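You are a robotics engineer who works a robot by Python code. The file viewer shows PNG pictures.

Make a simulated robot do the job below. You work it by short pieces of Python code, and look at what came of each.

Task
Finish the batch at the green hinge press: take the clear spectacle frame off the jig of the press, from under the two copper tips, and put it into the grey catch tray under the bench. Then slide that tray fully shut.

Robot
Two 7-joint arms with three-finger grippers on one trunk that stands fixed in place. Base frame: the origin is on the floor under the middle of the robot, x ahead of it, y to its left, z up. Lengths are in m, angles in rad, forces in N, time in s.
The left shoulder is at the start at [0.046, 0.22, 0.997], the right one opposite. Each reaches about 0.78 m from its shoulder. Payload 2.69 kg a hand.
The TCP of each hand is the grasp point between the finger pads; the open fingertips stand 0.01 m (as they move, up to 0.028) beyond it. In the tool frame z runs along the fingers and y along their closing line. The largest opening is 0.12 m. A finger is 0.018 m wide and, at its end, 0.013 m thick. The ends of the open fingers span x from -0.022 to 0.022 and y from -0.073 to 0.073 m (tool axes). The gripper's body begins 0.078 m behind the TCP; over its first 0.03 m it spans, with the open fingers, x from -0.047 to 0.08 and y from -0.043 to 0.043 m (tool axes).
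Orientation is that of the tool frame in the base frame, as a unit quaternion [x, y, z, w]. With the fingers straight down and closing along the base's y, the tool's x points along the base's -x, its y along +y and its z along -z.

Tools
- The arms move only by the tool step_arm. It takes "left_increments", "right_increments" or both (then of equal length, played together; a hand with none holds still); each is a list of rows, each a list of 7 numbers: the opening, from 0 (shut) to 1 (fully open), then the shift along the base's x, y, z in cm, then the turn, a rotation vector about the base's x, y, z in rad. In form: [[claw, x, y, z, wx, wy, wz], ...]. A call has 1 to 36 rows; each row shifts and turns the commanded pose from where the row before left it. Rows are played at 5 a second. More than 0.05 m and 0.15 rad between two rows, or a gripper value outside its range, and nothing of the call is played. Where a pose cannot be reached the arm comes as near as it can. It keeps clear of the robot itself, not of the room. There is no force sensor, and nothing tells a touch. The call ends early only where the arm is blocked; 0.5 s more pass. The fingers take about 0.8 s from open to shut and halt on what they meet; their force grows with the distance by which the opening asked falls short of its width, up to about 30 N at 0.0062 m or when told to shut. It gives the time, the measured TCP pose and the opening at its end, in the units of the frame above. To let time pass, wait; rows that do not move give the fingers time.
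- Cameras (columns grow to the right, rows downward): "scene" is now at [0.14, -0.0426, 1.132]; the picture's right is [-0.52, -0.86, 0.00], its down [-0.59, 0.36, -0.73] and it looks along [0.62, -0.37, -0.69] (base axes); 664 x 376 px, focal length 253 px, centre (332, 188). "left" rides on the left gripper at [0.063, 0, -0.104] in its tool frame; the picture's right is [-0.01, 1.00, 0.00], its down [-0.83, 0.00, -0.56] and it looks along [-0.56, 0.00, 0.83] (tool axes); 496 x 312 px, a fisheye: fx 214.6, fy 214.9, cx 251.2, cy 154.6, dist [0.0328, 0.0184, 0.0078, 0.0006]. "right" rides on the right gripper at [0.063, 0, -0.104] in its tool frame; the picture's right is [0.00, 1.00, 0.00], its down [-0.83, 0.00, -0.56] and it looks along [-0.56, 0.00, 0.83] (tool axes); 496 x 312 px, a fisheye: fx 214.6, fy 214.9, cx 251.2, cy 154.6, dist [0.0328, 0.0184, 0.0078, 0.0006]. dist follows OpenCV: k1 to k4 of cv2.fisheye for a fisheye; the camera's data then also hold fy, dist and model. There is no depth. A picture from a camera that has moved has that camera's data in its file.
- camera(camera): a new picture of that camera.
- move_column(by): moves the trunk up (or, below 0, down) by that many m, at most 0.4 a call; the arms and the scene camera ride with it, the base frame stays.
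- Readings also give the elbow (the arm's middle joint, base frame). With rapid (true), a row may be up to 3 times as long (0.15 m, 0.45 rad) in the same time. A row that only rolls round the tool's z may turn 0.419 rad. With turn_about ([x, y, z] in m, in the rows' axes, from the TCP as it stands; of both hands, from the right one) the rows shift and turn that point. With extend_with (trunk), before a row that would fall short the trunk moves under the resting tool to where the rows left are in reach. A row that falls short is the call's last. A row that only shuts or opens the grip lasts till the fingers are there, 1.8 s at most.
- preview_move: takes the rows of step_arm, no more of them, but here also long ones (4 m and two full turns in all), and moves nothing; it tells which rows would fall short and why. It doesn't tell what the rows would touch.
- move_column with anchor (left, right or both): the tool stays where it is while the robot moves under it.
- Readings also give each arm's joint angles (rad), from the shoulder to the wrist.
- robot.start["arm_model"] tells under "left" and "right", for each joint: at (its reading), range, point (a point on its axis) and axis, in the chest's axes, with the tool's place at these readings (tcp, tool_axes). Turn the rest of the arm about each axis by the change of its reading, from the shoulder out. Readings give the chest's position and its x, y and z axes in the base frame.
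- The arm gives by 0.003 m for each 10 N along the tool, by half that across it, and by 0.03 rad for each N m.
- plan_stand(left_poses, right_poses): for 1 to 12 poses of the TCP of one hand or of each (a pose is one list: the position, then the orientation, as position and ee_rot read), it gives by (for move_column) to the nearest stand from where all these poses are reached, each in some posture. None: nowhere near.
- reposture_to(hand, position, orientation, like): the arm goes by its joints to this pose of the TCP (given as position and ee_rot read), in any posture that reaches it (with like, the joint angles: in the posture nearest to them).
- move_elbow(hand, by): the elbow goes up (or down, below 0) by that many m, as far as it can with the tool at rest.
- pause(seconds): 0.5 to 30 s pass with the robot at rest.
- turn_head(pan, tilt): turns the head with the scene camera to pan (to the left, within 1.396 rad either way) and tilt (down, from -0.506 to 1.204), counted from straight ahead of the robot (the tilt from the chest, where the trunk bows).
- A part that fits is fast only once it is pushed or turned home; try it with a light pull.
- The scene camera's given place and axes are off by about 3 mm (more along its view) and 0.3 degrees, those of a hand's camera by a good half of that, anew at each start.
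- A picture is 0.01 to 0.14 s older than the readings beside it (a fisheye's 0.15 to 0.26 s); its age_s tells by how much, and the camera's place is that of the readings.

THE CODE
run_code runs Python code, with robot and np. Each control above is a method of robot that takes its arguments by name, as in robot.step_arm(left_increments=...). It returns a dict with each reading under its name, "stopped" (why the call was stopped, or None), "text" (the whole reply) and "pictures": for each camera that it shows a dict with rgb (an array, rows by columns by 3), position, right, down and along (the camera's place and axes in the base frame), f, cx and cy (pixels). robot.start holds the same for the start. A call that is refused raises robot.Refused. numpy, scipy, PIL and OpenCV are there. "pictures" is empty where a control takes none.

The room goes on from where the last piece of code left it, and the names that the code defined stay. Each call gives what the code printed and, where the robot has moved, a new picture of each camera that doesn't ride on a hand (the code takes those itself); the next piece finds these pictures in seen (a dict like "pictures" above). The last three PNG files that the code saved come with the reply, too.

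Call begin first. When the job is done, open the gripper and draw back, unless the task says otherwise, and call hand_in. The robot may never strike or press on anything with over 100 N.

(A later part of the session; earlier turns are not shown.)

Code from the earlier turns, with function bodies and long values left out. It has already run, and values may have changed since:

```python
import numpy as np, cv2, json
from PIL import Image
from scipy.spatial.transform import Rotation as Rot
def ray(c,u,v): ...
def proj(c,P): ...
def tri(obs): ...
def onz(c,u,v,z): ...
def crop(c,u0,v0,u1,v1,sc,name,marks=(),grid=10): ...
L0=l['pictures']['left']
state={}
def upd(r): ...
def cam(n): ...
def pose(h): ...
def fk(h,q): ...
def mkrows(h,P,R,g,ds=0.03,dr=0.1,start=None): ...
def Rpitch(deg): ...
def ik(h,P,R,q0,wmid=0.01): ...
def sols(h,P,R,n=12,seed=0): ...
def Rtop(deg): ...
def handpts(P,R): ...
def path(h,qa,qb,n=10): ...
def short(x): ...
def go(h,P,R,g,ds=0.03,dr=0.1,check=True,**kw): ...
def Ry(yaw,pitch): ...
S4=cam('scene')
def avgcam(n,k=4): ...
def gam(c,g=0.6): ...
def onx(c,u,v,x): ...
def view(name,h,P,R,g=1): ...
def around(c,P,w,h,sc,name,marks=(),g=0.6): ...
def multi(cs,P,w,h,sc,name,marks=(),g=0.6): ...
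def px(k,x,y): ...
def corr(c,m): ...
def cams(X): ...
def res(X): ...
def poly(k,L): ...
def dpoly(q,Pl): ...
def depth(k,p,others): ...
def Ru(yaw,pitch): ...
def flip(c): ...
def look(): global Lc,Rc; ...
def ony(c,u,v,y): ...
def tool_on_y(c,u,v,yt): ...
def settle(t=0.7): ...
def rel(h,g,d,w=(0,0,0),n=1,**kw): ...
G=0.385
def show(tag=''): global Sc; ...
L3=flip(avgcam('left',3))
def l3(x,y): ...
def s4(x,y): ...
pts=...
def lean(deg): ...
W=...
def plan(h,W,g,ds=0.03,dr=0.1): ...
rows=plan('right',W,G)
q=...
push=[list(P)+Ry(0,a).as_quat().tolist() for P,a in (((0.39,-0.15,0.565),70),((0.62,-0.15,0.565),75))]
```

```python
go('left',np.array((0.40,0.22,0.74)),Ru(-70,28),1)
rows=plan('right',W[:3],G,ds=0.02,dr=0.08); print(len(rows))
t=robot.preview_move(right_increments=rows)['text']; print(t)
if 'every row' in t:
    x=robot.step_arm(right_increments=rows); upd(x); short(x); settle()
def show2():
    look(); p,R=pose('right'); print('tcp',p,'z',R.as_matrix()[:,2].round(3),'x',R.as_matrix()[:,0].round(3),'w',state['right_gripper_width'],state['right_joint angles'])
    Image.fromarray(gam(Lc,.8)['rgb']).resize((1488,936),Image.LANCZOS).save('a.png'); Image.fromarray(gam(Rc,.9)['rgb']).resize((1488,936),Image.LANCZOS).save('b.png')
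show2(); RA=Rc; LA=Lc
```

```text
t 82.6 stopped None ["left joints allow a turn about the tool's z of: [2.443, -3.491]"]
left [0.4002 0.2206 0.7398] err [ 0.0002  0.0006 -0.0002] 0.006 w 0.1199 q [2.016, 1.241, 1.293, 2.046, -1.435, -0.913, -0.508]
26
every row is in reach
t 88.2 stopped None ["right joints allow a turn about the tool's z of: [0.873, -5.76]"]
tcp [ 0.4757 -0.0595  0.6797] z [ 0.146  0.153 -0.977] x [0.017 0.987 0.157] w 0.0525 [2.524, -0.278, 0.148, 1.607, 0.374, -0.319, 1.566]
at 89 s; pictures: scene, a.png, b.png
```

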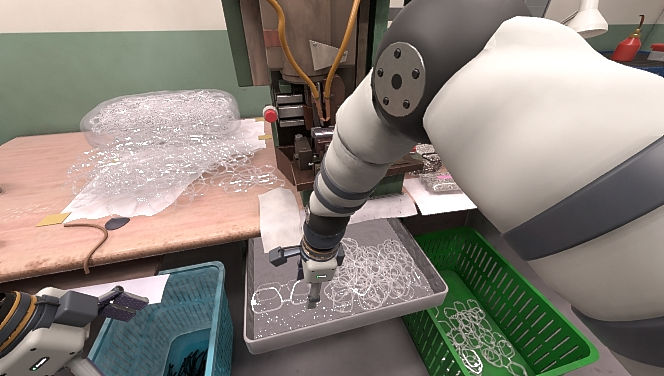

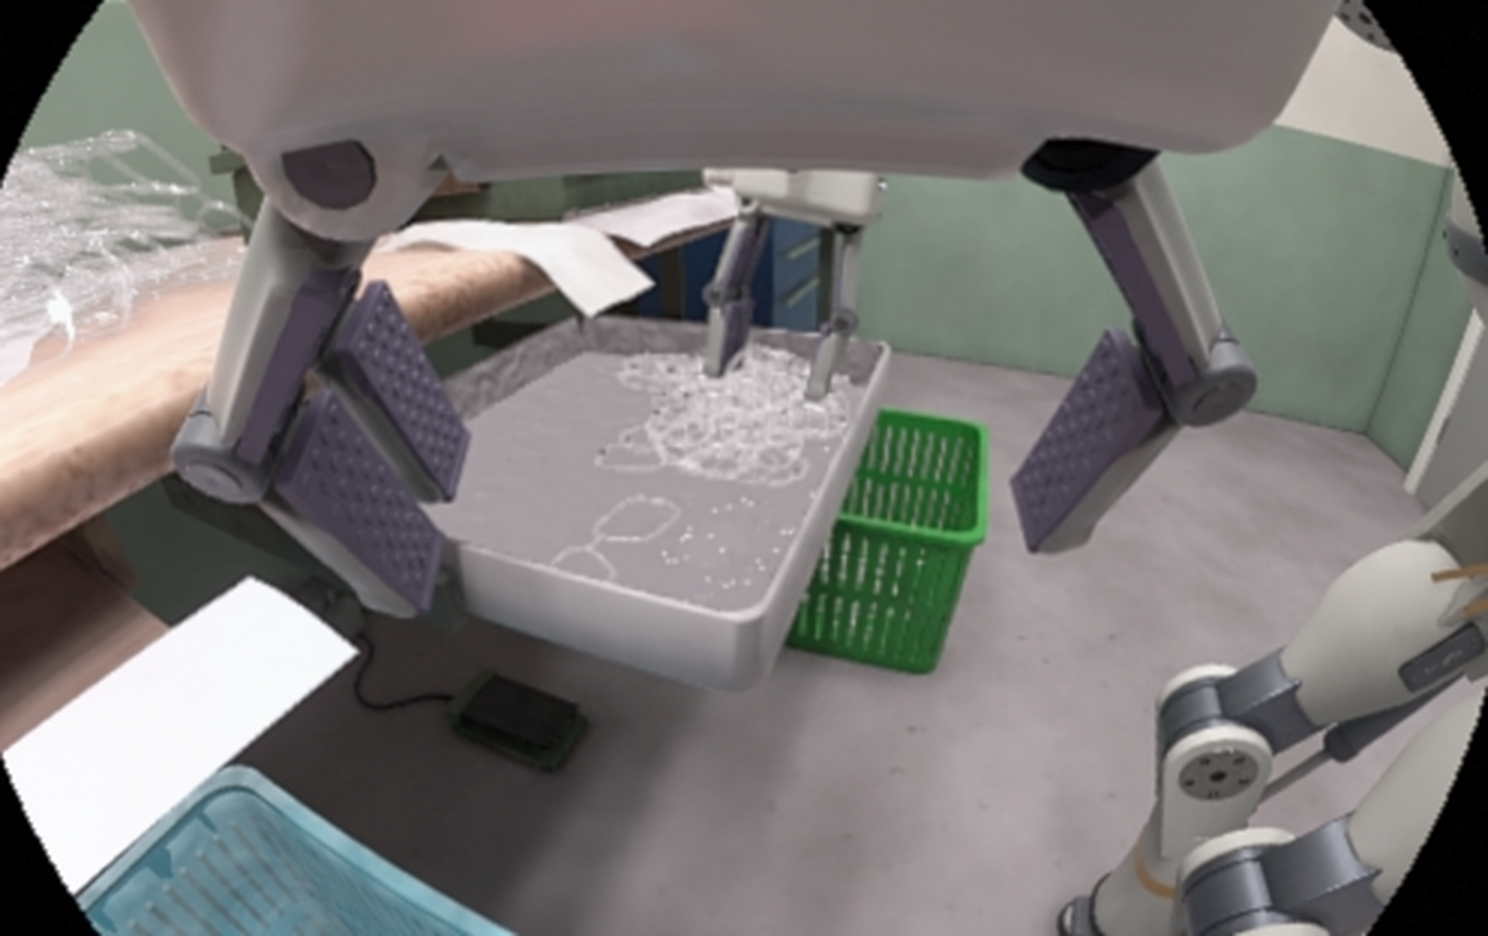

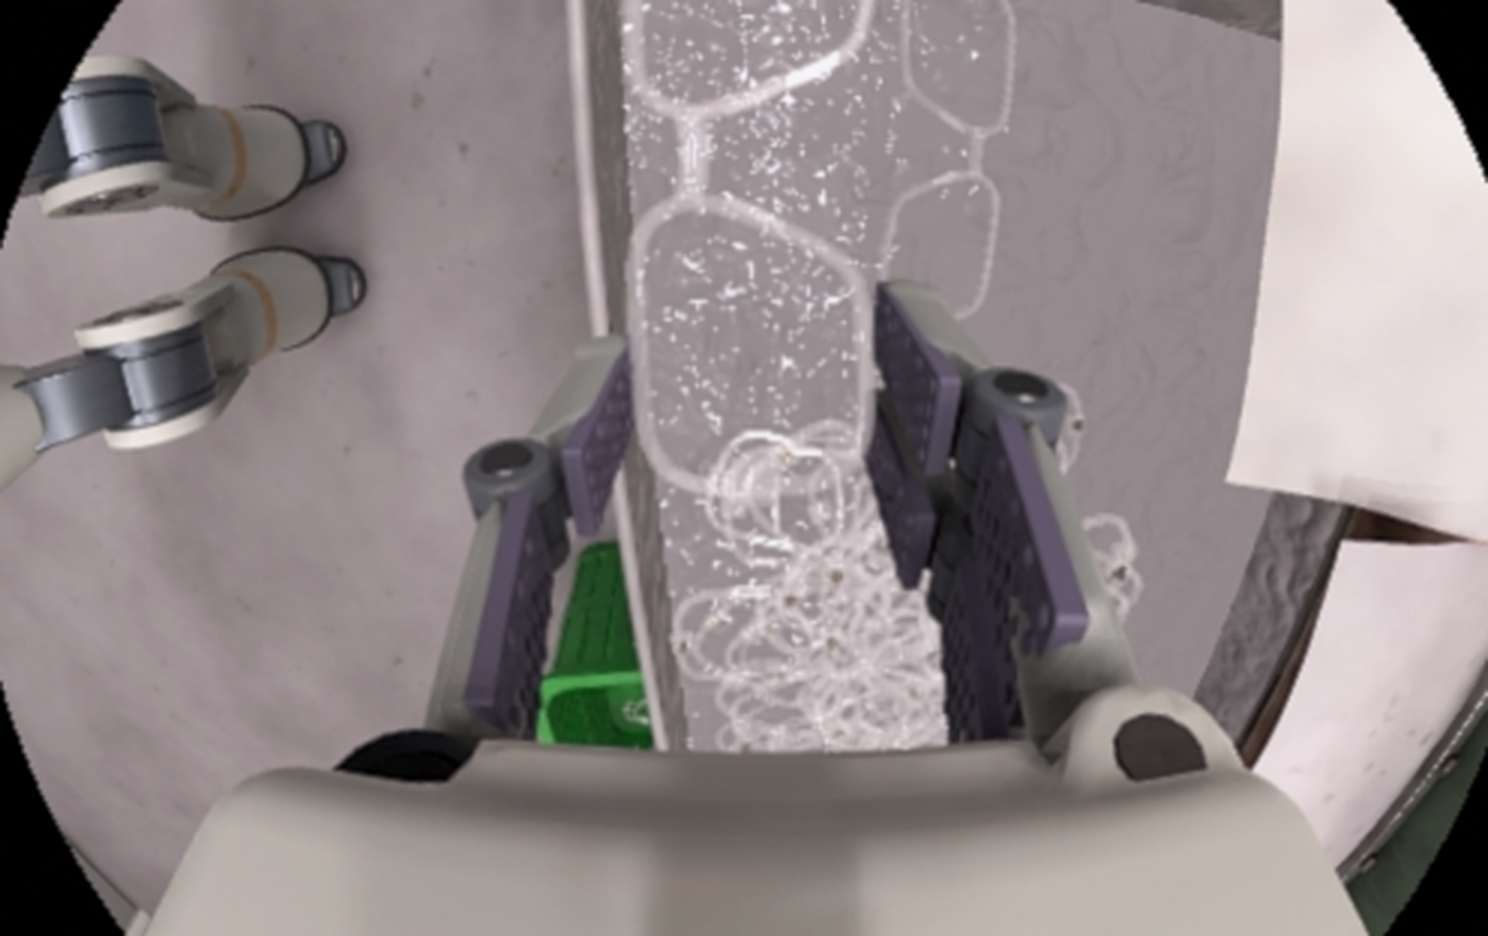

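```python
def p3(c,x,y): return (c,x/3-.33,y/3-.33)
pts={'lone bridge':[p3(RA,978,152),p3(LA,594,542),l3(580,620)],'pile dot':[p3(RA,1077,425),p3(LA,603,458),l3(587,508)],'paper R':[p3(RA,1227,482),p3(LA,655,284),l3(635,350)]}
for k,o in pts.items():
    P,e=tri(o); print(k,P.round(4),e)
for z in (0.59,0.594): print('front rim',z,[onz(*p3(RA,x,y),z).round(4) for x,y in ((576,20),(584,170),(598,320),(640,620))])
for z in (0.536,0.54,0.544): print('front floor',z,[onz(*p3(RA,x,y),z).round(4) for x,y in ((622,20),(628,200),(670,600),(686,740))],'left floor',[onz(*p3(RA,x,y),z).round(4) for x,y in ((1140,1),(1278,42))])
print('lone',[onz(*p3(RA,x,y),0.542).round(3) for x,y in ((906,50),(886,260),(1010,40),(995,230))],'pile',[onz(*p3(RA,x,y),0.545).round(3) for x,y in ((760,433),(710,500),(830,423))])
print('rim z from left cam',[ony(*p3(LA,x,y),0.09).round(4) for x,y in ((500,555),(600,587),(700,611))],[ony(*p3(L3,x,y),0.09).round(4) for x,y in ((500,672),(600,706),(700,738))])
```

```text
lone bridge [ 0.5879 -0.0032  0.5392] [array([-0.4,  0.2]), array([ 0.1, -0.3]), array([-0.4,  0.3])]
pile dot [ 0.6563 -0.1302  0.534 ] [array([-1.2,  0.1]), array([-0.5, -0.5]), array([-0.1,  0.2])]
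paper R [ 0.5583 -0.0631  0.7132] [array([1.1, 0.5]), array([-0.1, -0.2]), array([0.3, 0.5])]
front rim 0.59 [array([0.4393, 0.0356, 0.59  ]), array([ 0.4389, -0.0092,  0.59  ]), array([ 0.439 , -0.0551,  0.59  ]), array([ 0.4395, -0.1708,  0.59  ])]
front rim 0.594 [array([0.4397, 0.0346, 0.594 ]), array([ 0.4393, -0.0093,  0.594 ]), array([ 0.4394, -0.0543,  0.594 ]), array([ 0.44  , -0.1677,  0.594 ])]
front floor 0.536 [array([0.4504, 0.0479, 0.536 ]), array([ 0.4488, -0.0205,  0.536 ]), array([ 0.4499, -0.2028,  0.536 ]), array([ 0.4481, -0.3054,  0.536 ])] left floor [array([0.6727, 0.0744, 0.536 ]), array([0.7677, 0.0742, 0.536 ])]
front floor 0.54 [array([0.4505, 0.0469, 0.54  ]), array([ 0.449 , -0.0204,  0.54  ]), array([ 0.45  , -0.1999,  0.54  ]), array([ 0.4483, -0.3008,  0.54  ])] left floor [array([0.6693, 0.073 , 0.54  ]), array([0.7628, 0.0728, 0.54  ])]
front floor 0.544 [array([0.4507, 0.0459, 0.544 ]), array([ 0.4492, -0.0203,  0.544 ]), array([ 0.4502, -0.1969,  0.544 ]), array([ 0.4484, -0.2962,  0.544 ])] left floor [array([0.666 , 0.0716, 0.544 ]), array([0.7579, 0.0713, 0.544 ])]
lone [array([0.556, 0.036, 0.542]), array([ 0.548, -0.048,  0.542]), array([0.601, 0.044, 0.542]), array([ 0.596, -0.035,  0.542])] pile [array([ 0.495, -0.116,  0.545]), array([ 0.472, -0.145,  0.545]), array([ 0.525, -0.115,  0.545])]
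rim z from left cam [array([0.5917, 0.09  , 0.5883]), array([0.5236, 0.09  , 0.5855]), array([0.4651, 0.09  , 0.587 ])] [array([0.5748, 0.09  , 0.5896]), array([0.5124, 0.09  , 0.5923]), array([0.4591, 0.09  , 0.5927])]
at 89 s; pictures: none, as the robot has not moved
```

```python
Rp=lean(4)*Ry(90,8)
go('right',np.array((0.505,-0.072,0.64)),Rp,G,ds=0.015); settle()
go('right',np.array((0.509,-0.072,0.588)),Rp,G,ds=0.01); settle()
show2(); RB=Rc
crop(gam(Lc,.9),160,110,290,230,8,'a.png')
```

```text
t 90.2 stopped None ["right joints allow a turn about the tool's z of: [0.698, -5.411]"]
right [ 0.5058 -0.0725  0.6398] err [ 0.0008 -0.0005 -0.0002] 0.009 w 0.0525 q [2.306, -0.264, 0.049, 1.285, 0.325, -0.522, 1.55]
t 92.8 stopped None ["right joints allow a turn about the tool's z of: [1.047, -5.411]"]
right [ 0.509  -0.0708  0.5874] err [ 0.      0.0012 -0.0006] 0.007 w 0.0525 q [2.135, -0.283, 0.002, 1.141, 0.323, -0.497, 1.571]
tcp [ 0.5087 -0.0708  0.5873] z [ 0.072  0.131 -0.989] x [-0.01   0.991  0.131] w 0.0525 [2.135, -0.284, 0.0, 1.141, 0.323, -0.497, 1.571]
at 94 s; pictures: scene, b.png, a.png
```

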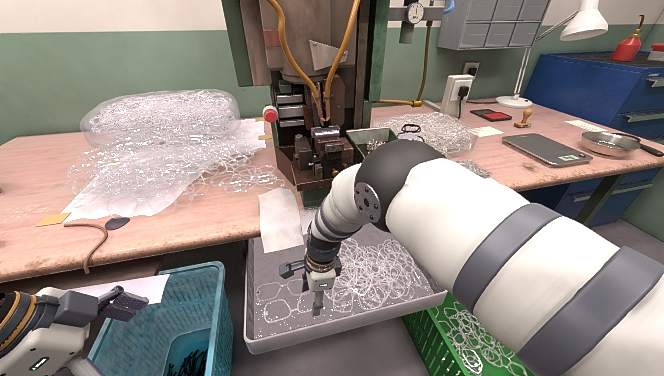

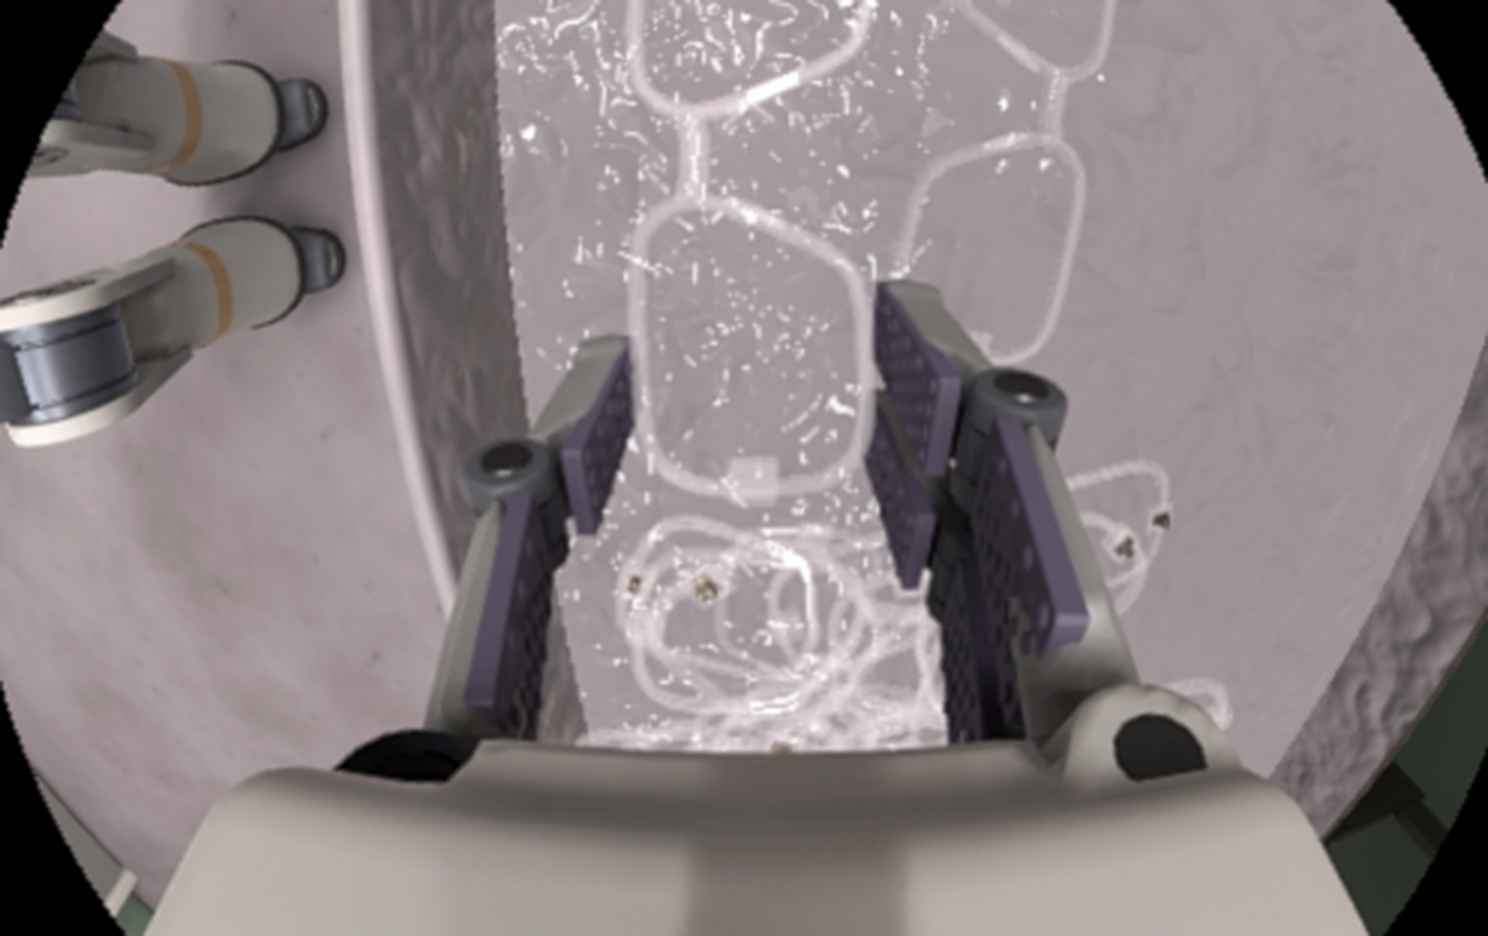

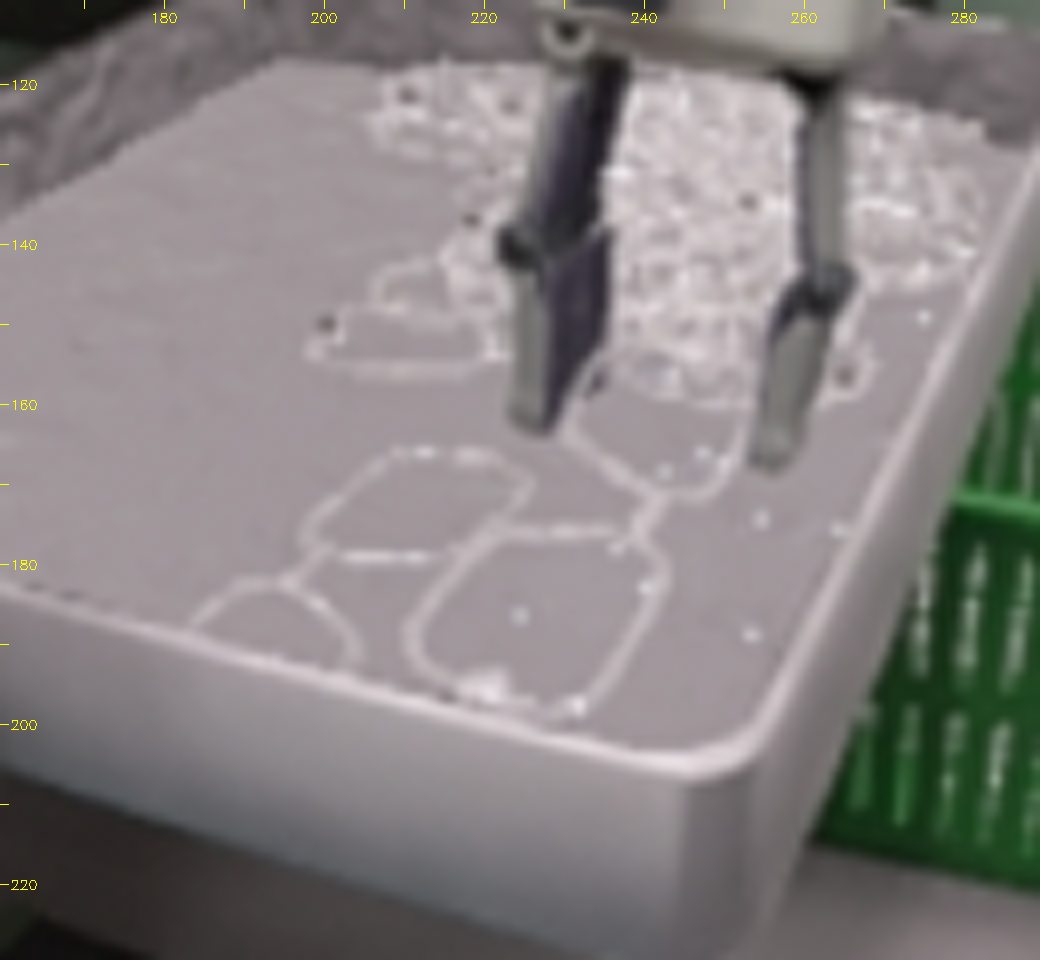

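```python
pts={'lone bridge':[p3(RA,978,152),p3(RB,1055,105)],'lone bridge+L':[p3(RA,978,152),p3(RB,1055,105),p3(LA,594,542)],'pile dot':[p3(RA,1077,425),p3(RB,1162,520)],'pile dot2':[p3(RA,783,457),p3(RB,706,588)]}
for k,o in pts.items():
    P,e=tri(o); print(k,P.round(4),e)
rel('right',G,(-0.002,-0.001,-0.012),n=5); settle()
show2(); crop(gam(Lc,.9),160,110,290,230,8,'a.png')
```

```text
lone bridge [ 0.5913 -0.0028  0.5345] [array([0.2, 0.1]), array([-0.4, -0.2])]
lone bridge+L [ 0.589  -0.0032  0.5384] [array([-0. ,  0.3]), array([-0.6, -0.3]), array([-0.2, -0.1])]
pile dot [ 0.6522 -0.1259  0.5427] [array([ 0.3, -0.2]), array([-0.5,  0.3])]
pile dot2 [ 0.4993 -0.114   0.5769] [array([0.6, 0.4]), array([-1. , -0.8])]
t 94.9 stopped None ["right joints allow a turn about the tool's z of: [1.222, -5.411]"]
tcp [ 0.5068 -0.0707  0.5772] z [ 0.072  0.131 -0.989] x [-0.01   0.991  0.131] w 0.0525 [2.1, -0.283, -0.005, 1.119, 0.321, -0.487, 1.569]
at 96 s; pictures: scene, b.png, a.png
```

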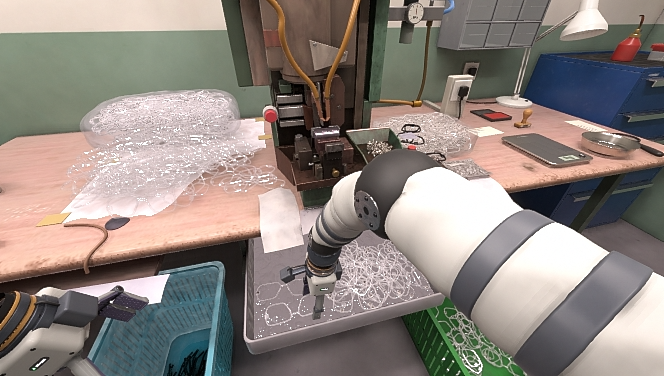

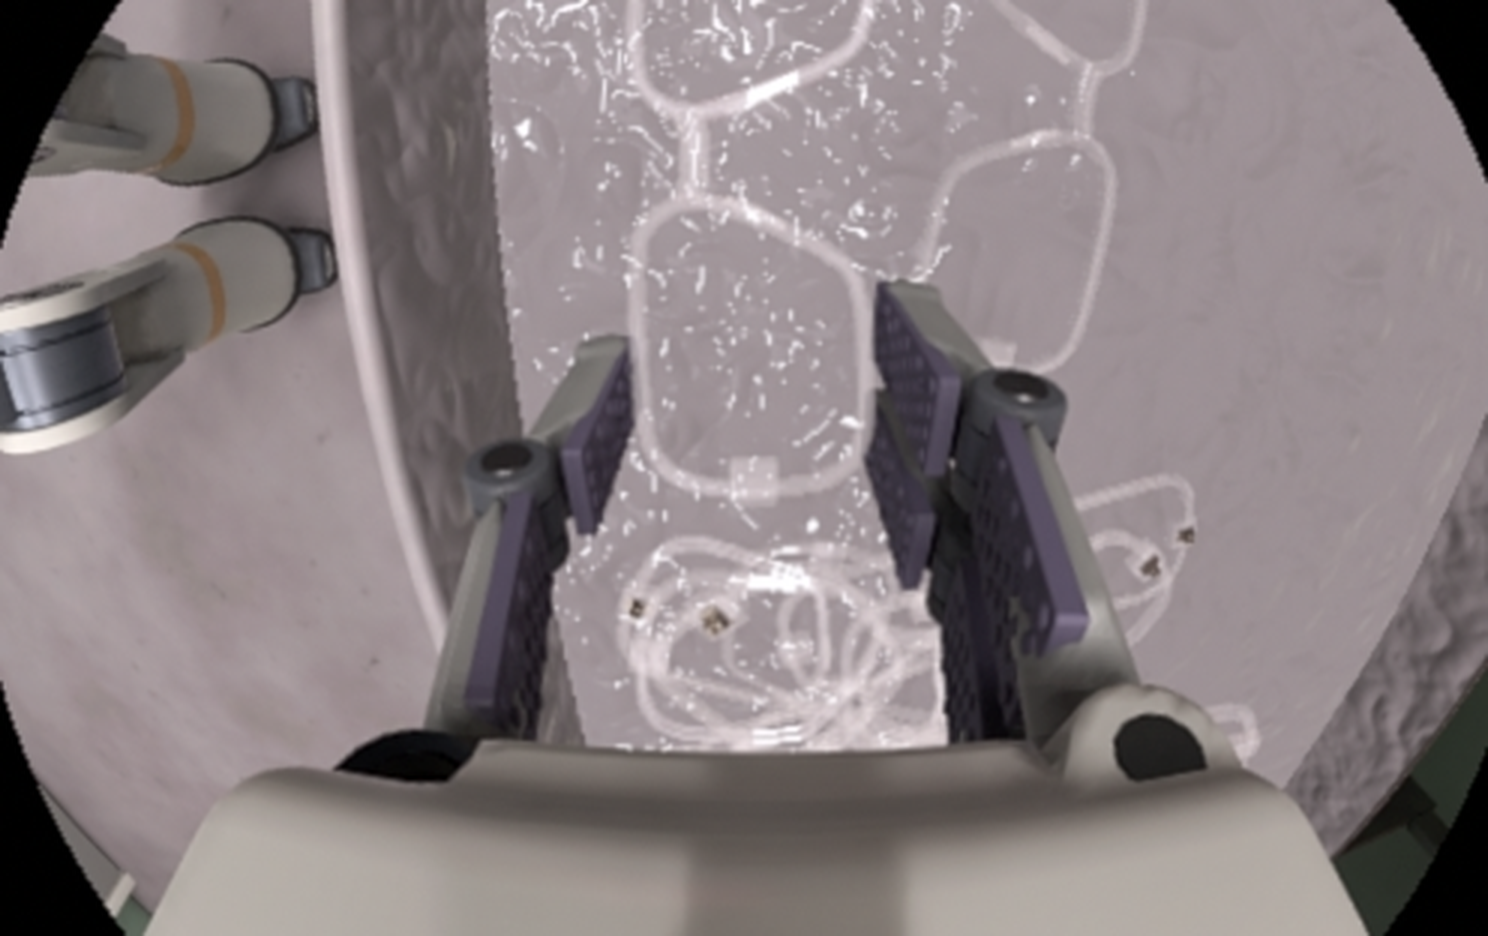

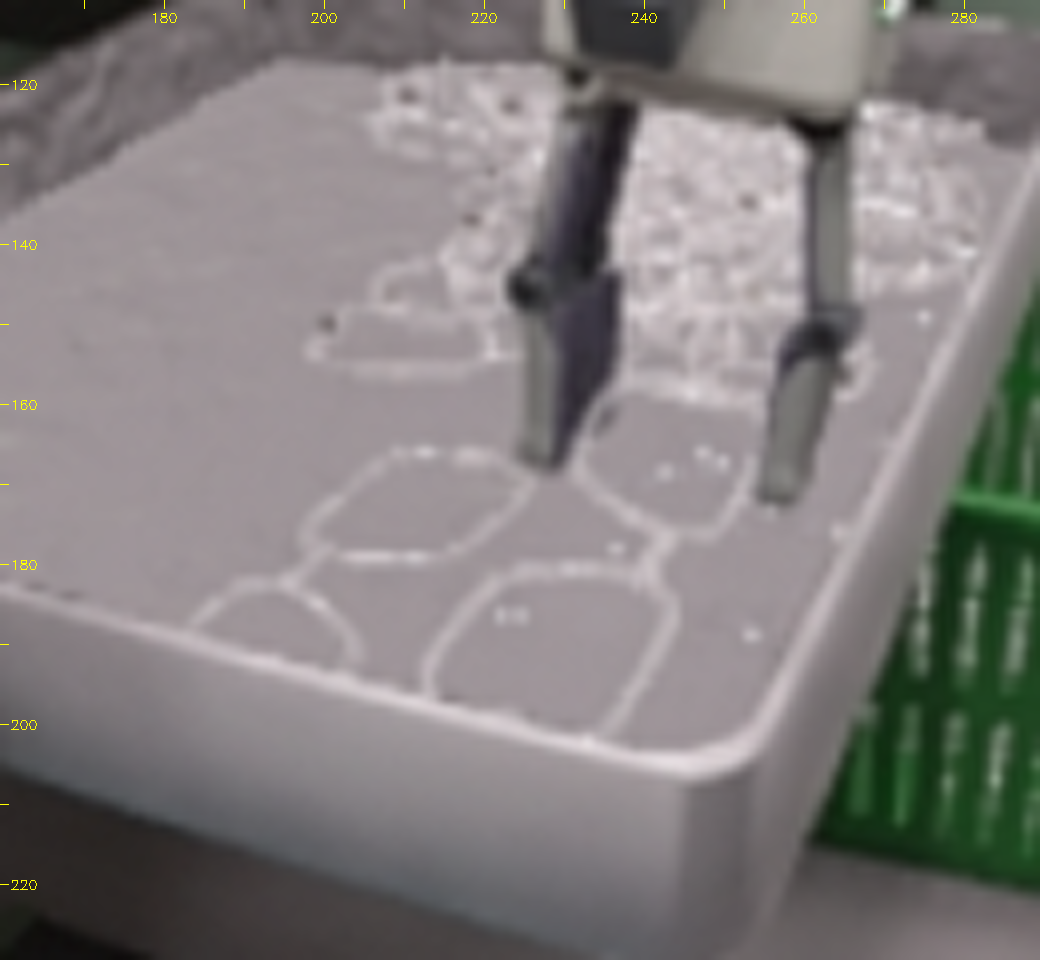

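```python
rel('right',G,(0,0,-0.0055),n=3); settle(); print(pose('right')[0])
x=robot.step_arm(right_increments=[[g,0,0,0,0,0,0] for g in (0.47,0.53,0.53)]); upd(x); short(x); settle(1.0)
show2(); crop(gam(Lc,.9),160,110,290,230,8,'a.png')
```

```text
t 96.7 stopped None ["right joints allow a turn about the tool's z of: [1.222, -5.411]"]
[ 0.5055 -0.0715  0.571 ]
t 98.9 stopped None ["right joints allow a turn about the tool's z of: [1.222, -5.411]"]
tcp [ 0.5054 -0.0715  0.5709] z [ 0.072  0.131 -0.989] x [-0.01   0.991  0.131] w 0.0634 [2.084, -0.281, -0.009, 1.108, 0.321, -0.48, 1.567]
at 100 s; pictures: scene, b.png, a.png
```

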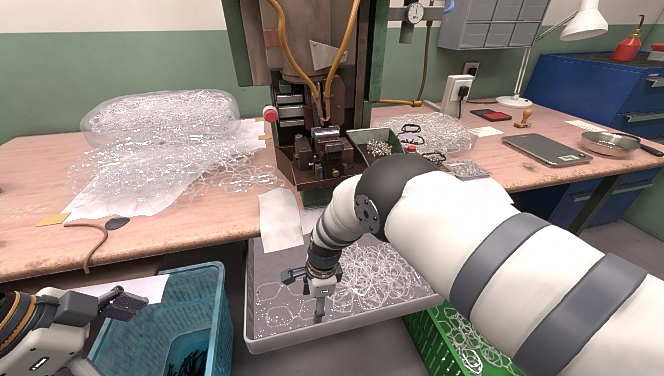

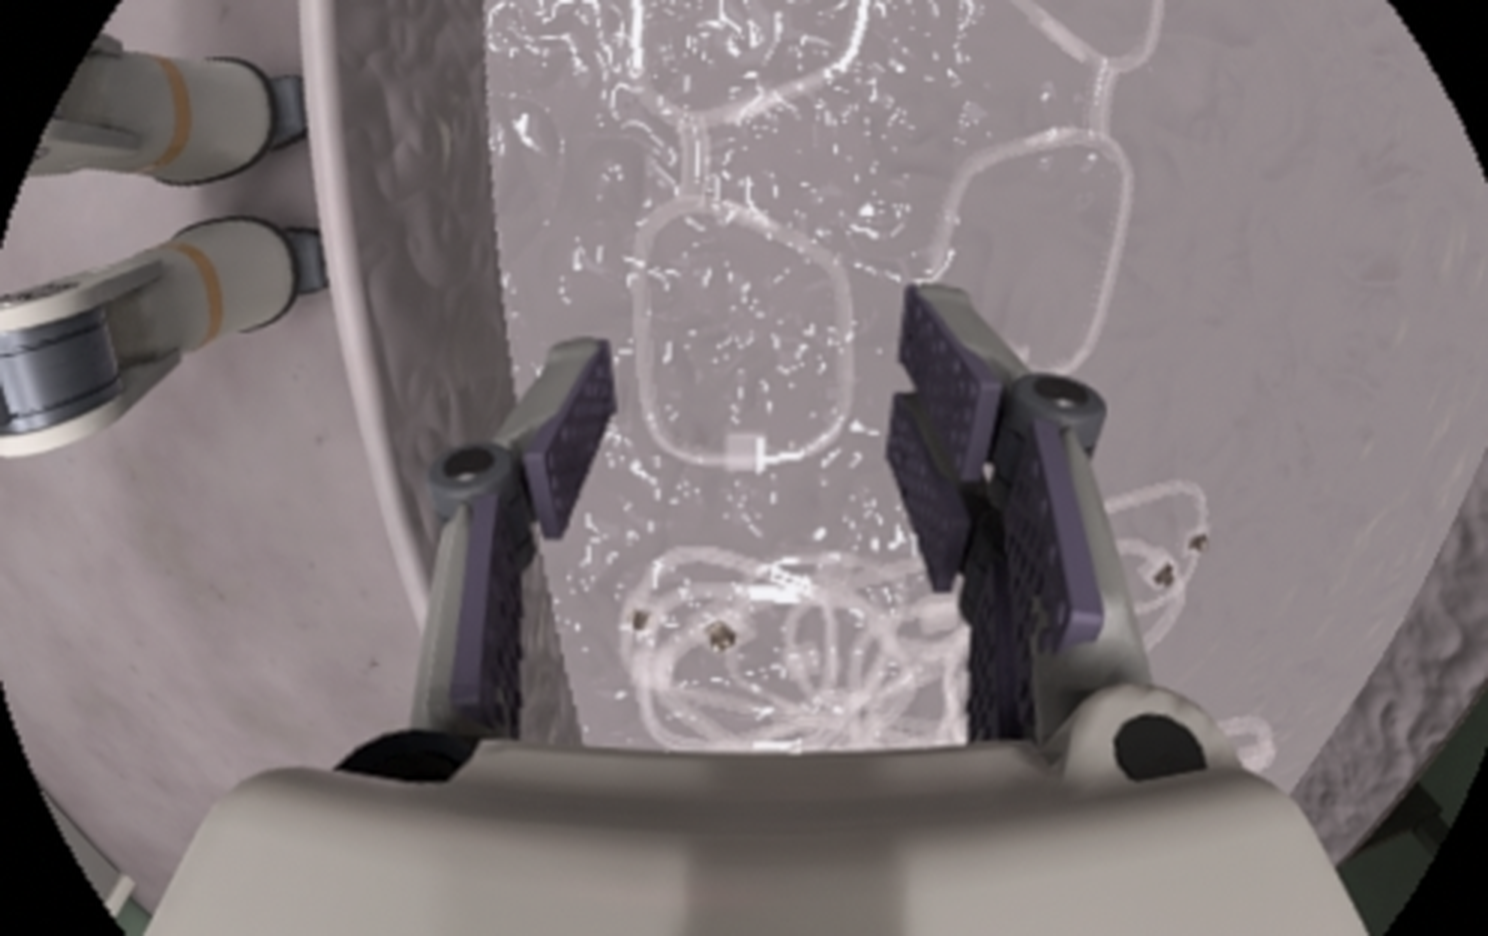

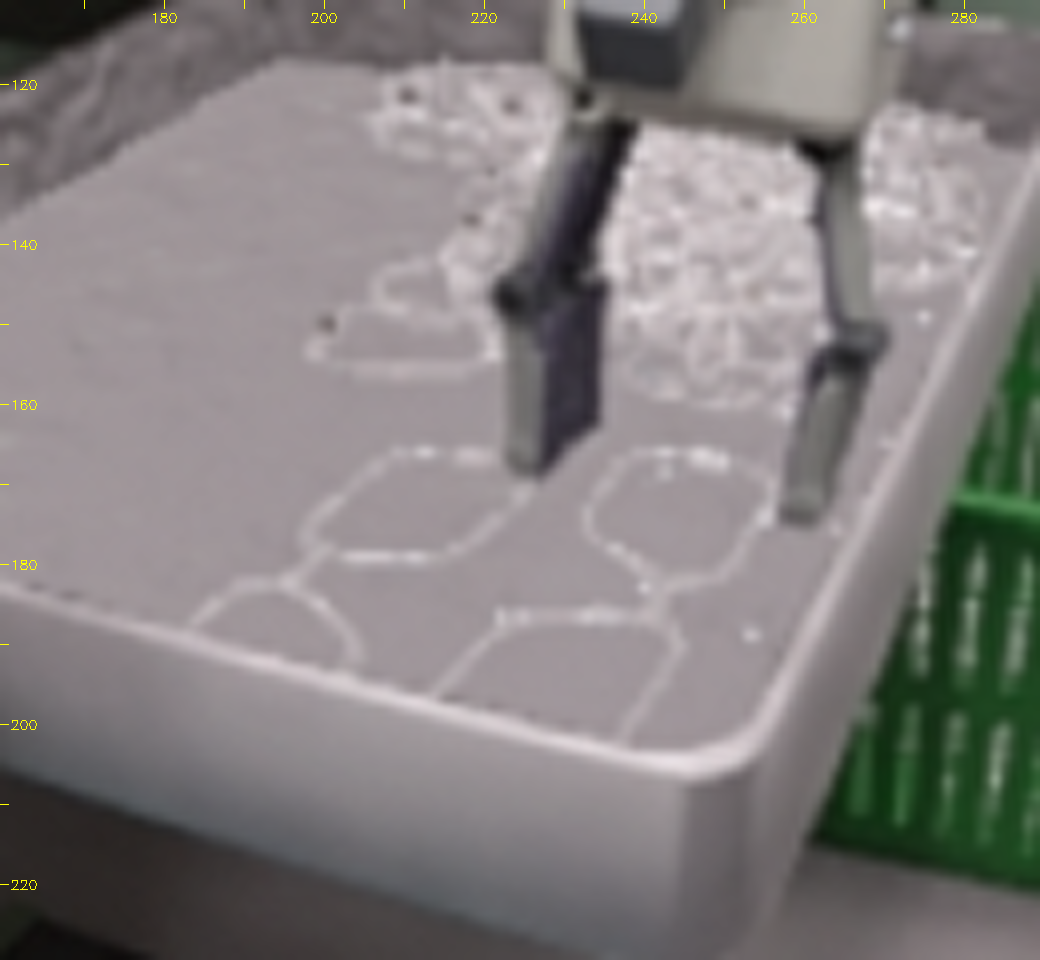

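```python
go('right',np.array((0.50,-0.072,0.64)),Rp,0.53,ds=0.015)
go('right',np.array((0.45,-0.09,0.70)),lean(6)*Ry(70,10),0.53); settle()
show2()
W=[((0.39,-0.15,0.68),Ry(20,35)),((0.37,-0.15,0.60),Ry(0,65)),((0.38,-0.15,0.57),Ry(0,80)),((0.65,-0.15,0.565),Ry(0,80))]
rows=plan('right',W,0.53,0.04,0.12); print(len(rows),robot.preview_move(right_increments=rows)['text'])
print(robot.plan_stand(right_poses=[list(P)+R.as_quat().tolist() for P,R in W])['text'])
```

```text
t 101.3 stopped None ["right joints allow a turn about the tool's z of: [0.698, -5.411]"]
right [ 0.4997 -0.0734  0.6385] err [-0.0003 -0.0014 -0.0015] 0.005 w 0.0634 q [2.321, -0.267, 0.054, 1.33, 0.344, -0.49, 1.543]
t 102.7 stopped None ["right joints allow a turn about the tool's z of: [1.571, -6.109]"]
right [ 0.4497 -0.0886  0.7003] err [-0.0003  0.0014  0.0003] 0.004 w 0.0634 q [2.641, -0.202, 0.154, 1.813, 0.524, -0.236, 1.67]
tcp [ 0.4498 -0.0886  0.7001] z [ 0.16   0.159 -0.974] x [0.321 0.925 0.204] w 0.0634 [2.639, -0.204, 0.152, 1.81, 0.522, -0.241, 1.672]
24 every row is in reach
by: None
at 103 s; pictures: scene, a.png, b.png
```

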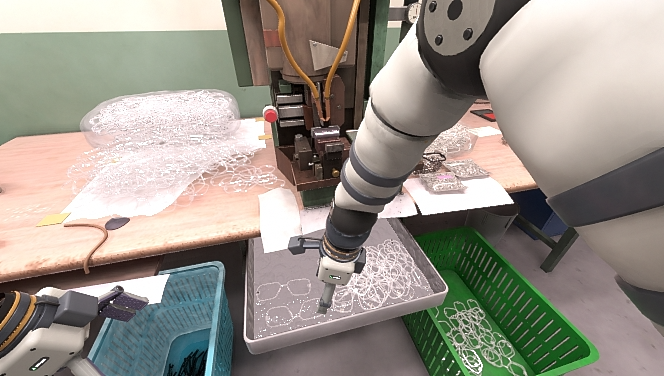

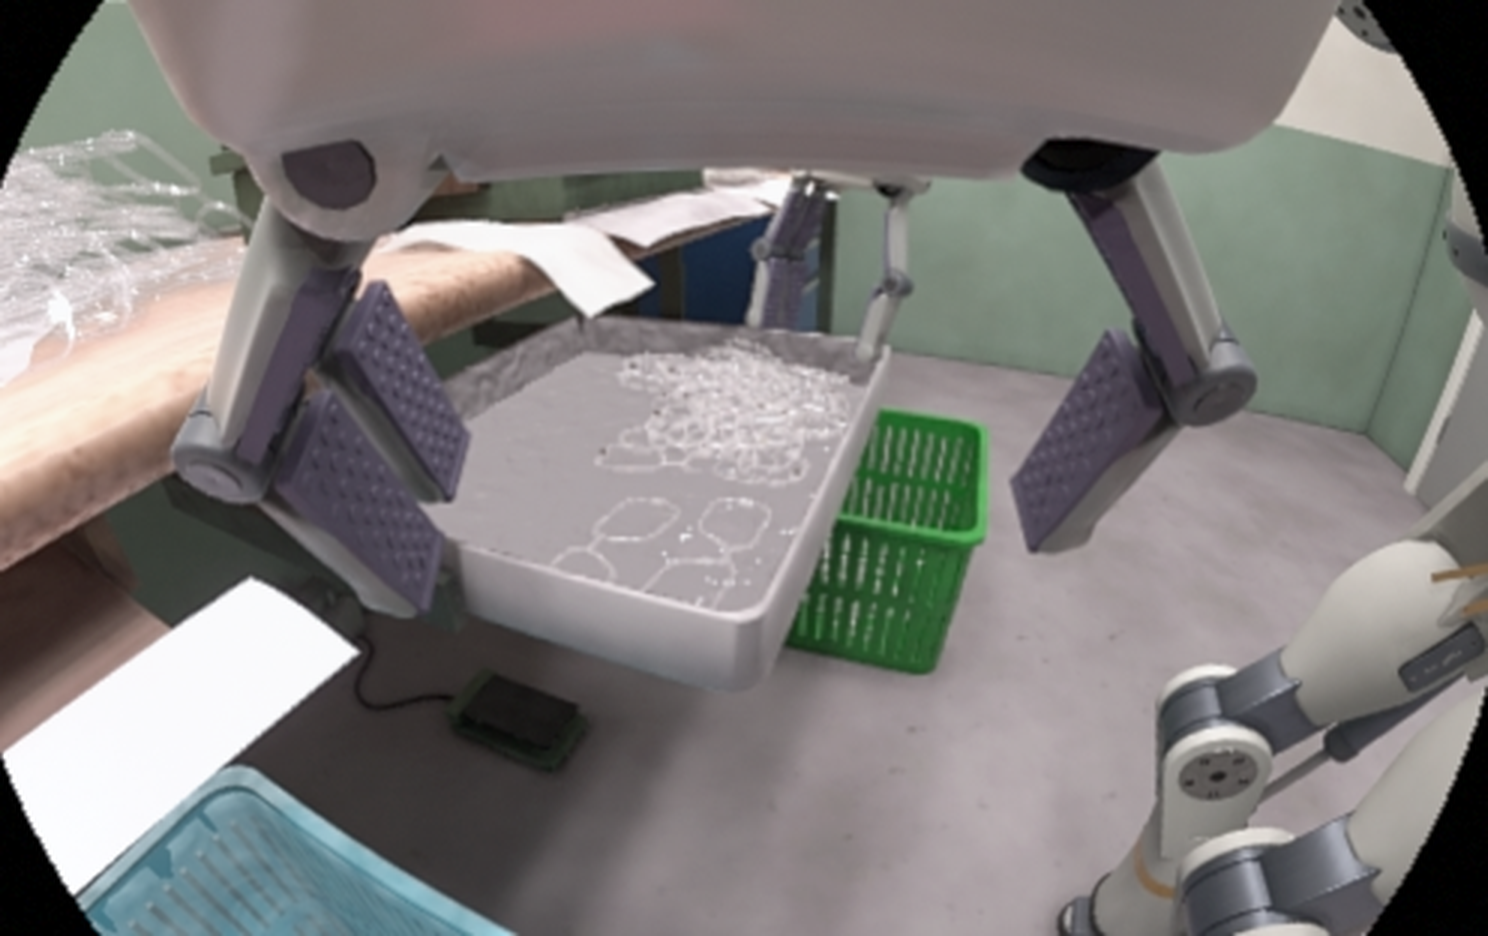

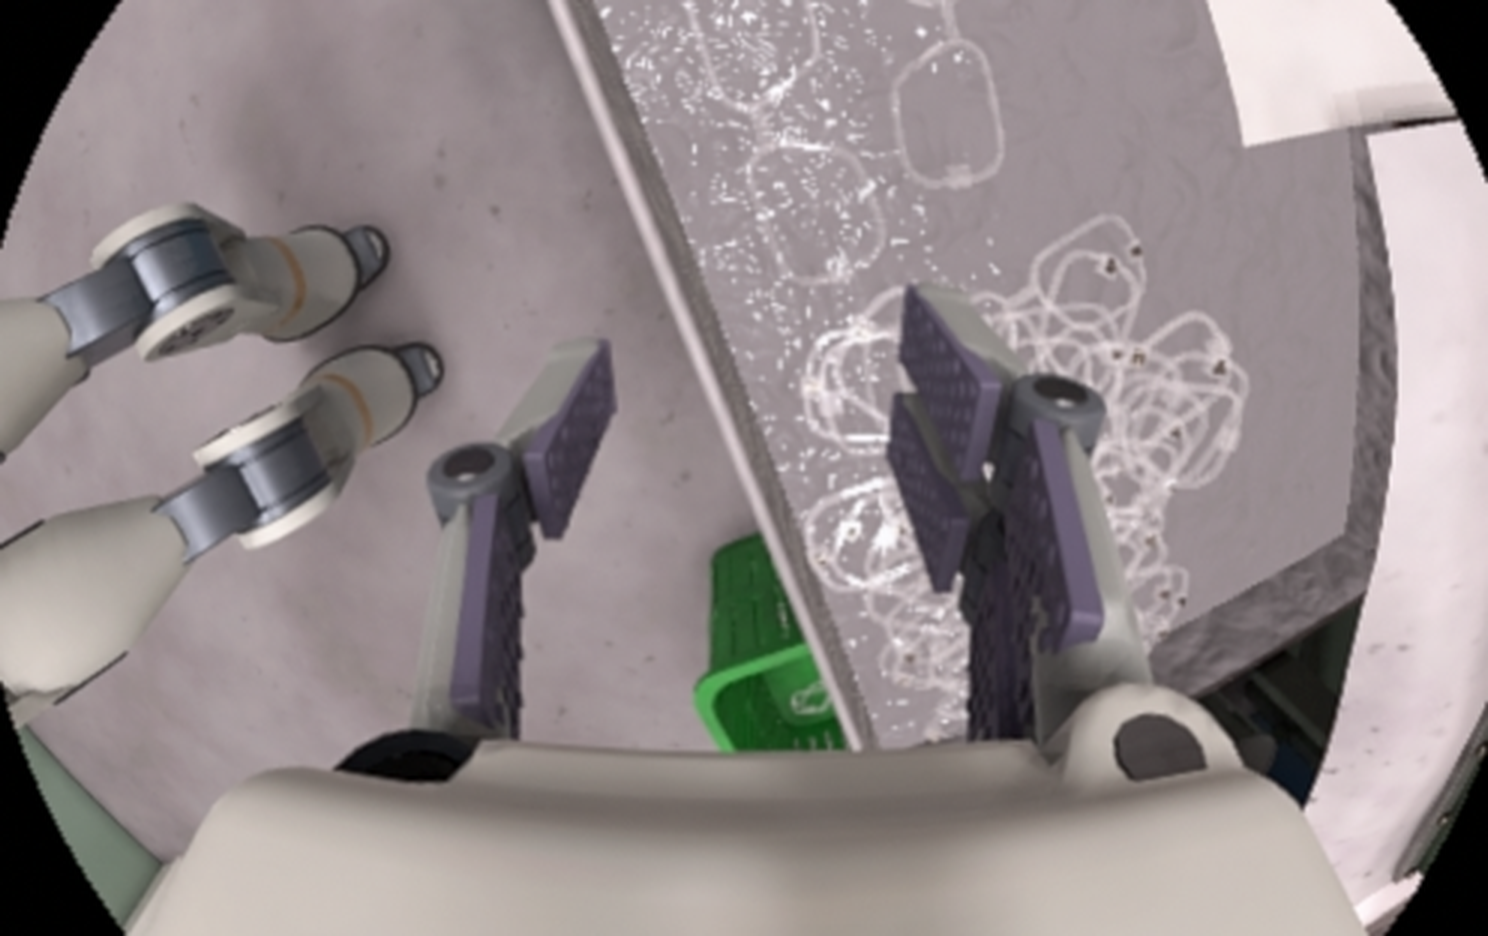

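```python
go('right',np.array((0.39,-0.17,0.69)),Ry(25,35),0.53)
go('left',np.array((0.37,0.17,0.65)),Ru(-25,55),1); settle()
L4=flip(avgcam('left',4)); print(L4['position'])
Image.fromarray(gam(L4,.55)['rgb']).resize((1488,936),Image.LANCZOS).save('a.png')
```

```text
t 105.5 stopped None ["right joints allow a turn about the tool's z of: [1.92, -2.967]"]
right [ 0.3912 -0.1698  0.6907] err [0.0012 0.0002 0.0007] 0.007 w 0.0634 q [2.435, 0.714, 0.419, 2.374, 0.232, 0.738, 1.899]
t 109.0 stopped None ["left joints allow a turn about the tool's z of: [2.269, -5.236]"]
left [0.3713 0.1709 0.6489] err [ 0.0013  0.0009 -0.0011] 0.003 w 0.1199 q [2.098, 0.483, 0.161, 2.314, -0.548, 1.307, -0.635]
[0.2602 0.2209 0.6569]
at 110 s; pictures: scene, a.png
```

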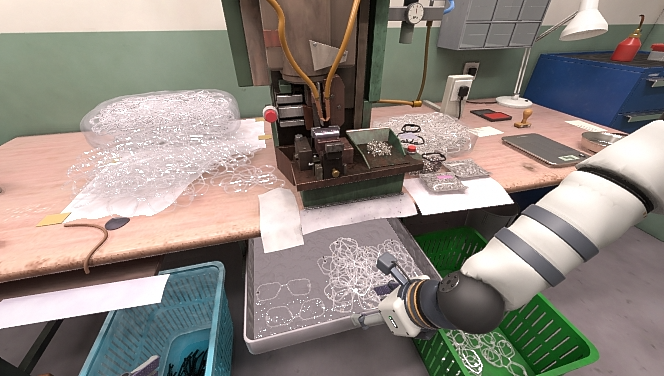

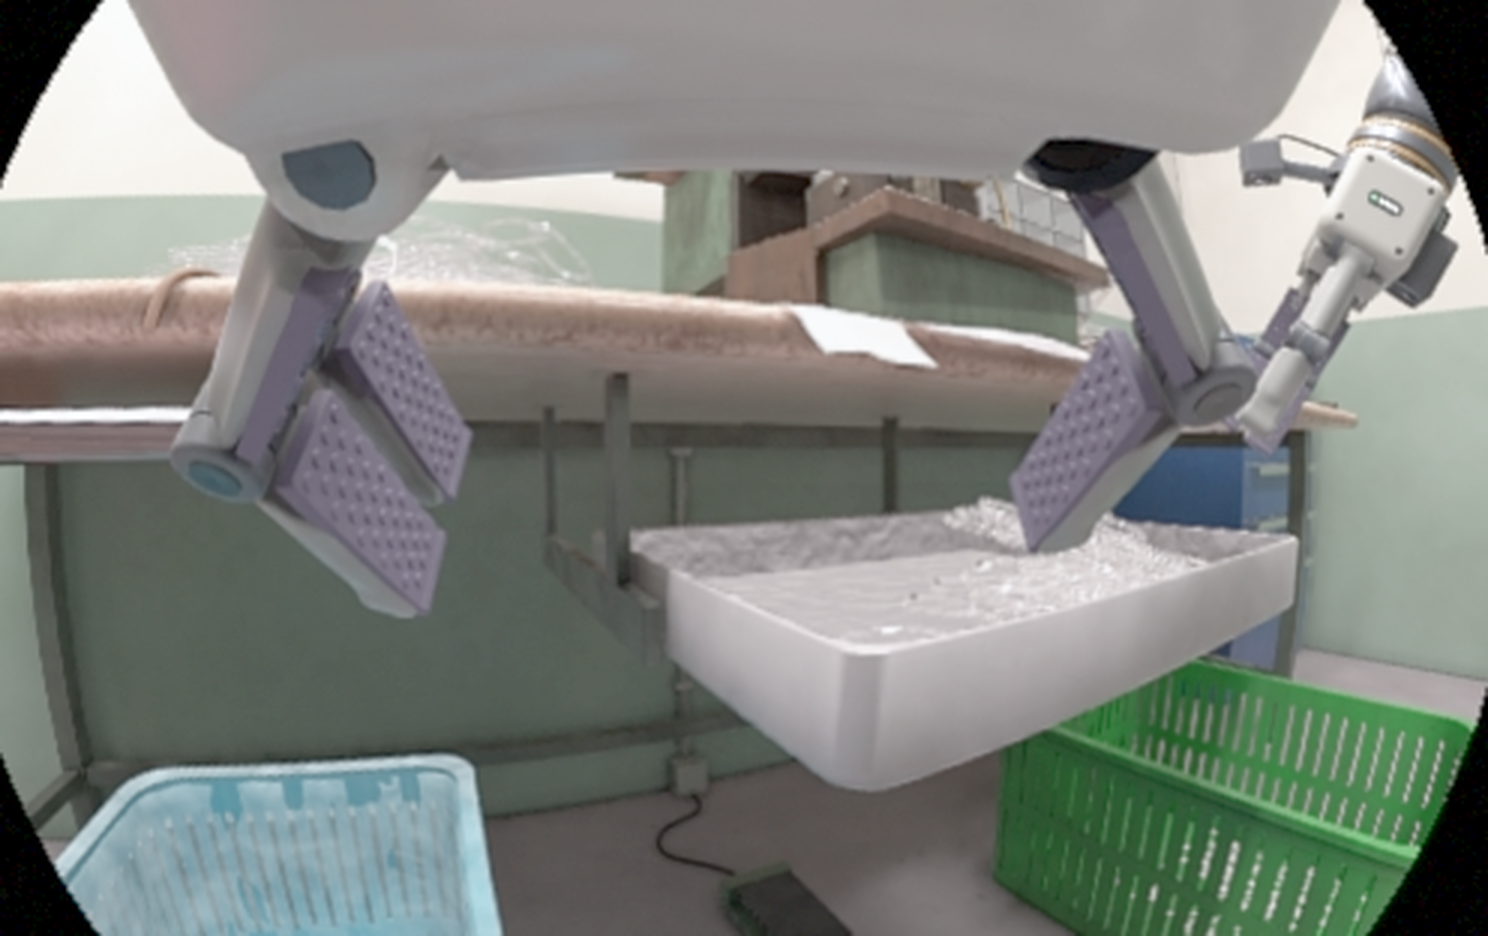

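```python
crop(gam(L4,.5),170,115,300,270,7,'a.png')
for n,(x,y,yy) in {'rail front top':(650,603,0.098),'rail front bot':(650,665,0.098),'rail back':(548,540,0.098),'hanger front top':(617,375,.1),'hanger back top':(548,408,.1),'tray back':(632,531,0.088),'tray front':(845,652,0.088),'stop':(597,535,0.08)}.items(): print(n,ony(*p3(L4,x,y),yy).round(3))
print('rail front top',tri([p3(L4,650,603),l3(432,678)]))
print('hanger foot',tri([p3(L4,620,585),l3(343,640)]))
print('tray corner',tri([p3(L4,862,654),l3(745,745),p3(LA,750,617)]))
```

```text
rail front top [0.644 0.098 0.564]
rail front bot [0.647 0.098 0.522]
rail back [1.054 0.098 0.555]
hanger front top [0.711 0.1   0.716]
hanger back top [1.03  0.1   0.715]
tray back [0.715 0.088 0.602]
tray front [0.446 0.088 0.586]
stop [0.863 0.08  0.582]
rail front top (array([0.62493836, 0.10158577, 0.56935104]), [array([ 1.2, -0.4]), array([-0.9,  1.1])])
hanger foot (array([0.70929859, 0.09922035, 0.5638    ]), [array([ 0.2, -0.1]), array([-0.1,  0.2])])
tray corner (array([0.44006442, 0.08384373, 0.58609307]), [array([ 0.8, -0.2]), array([-0.8,  0.7]), array([ 0.3, -0.3])])
at 110 s; pictures: a.png
```

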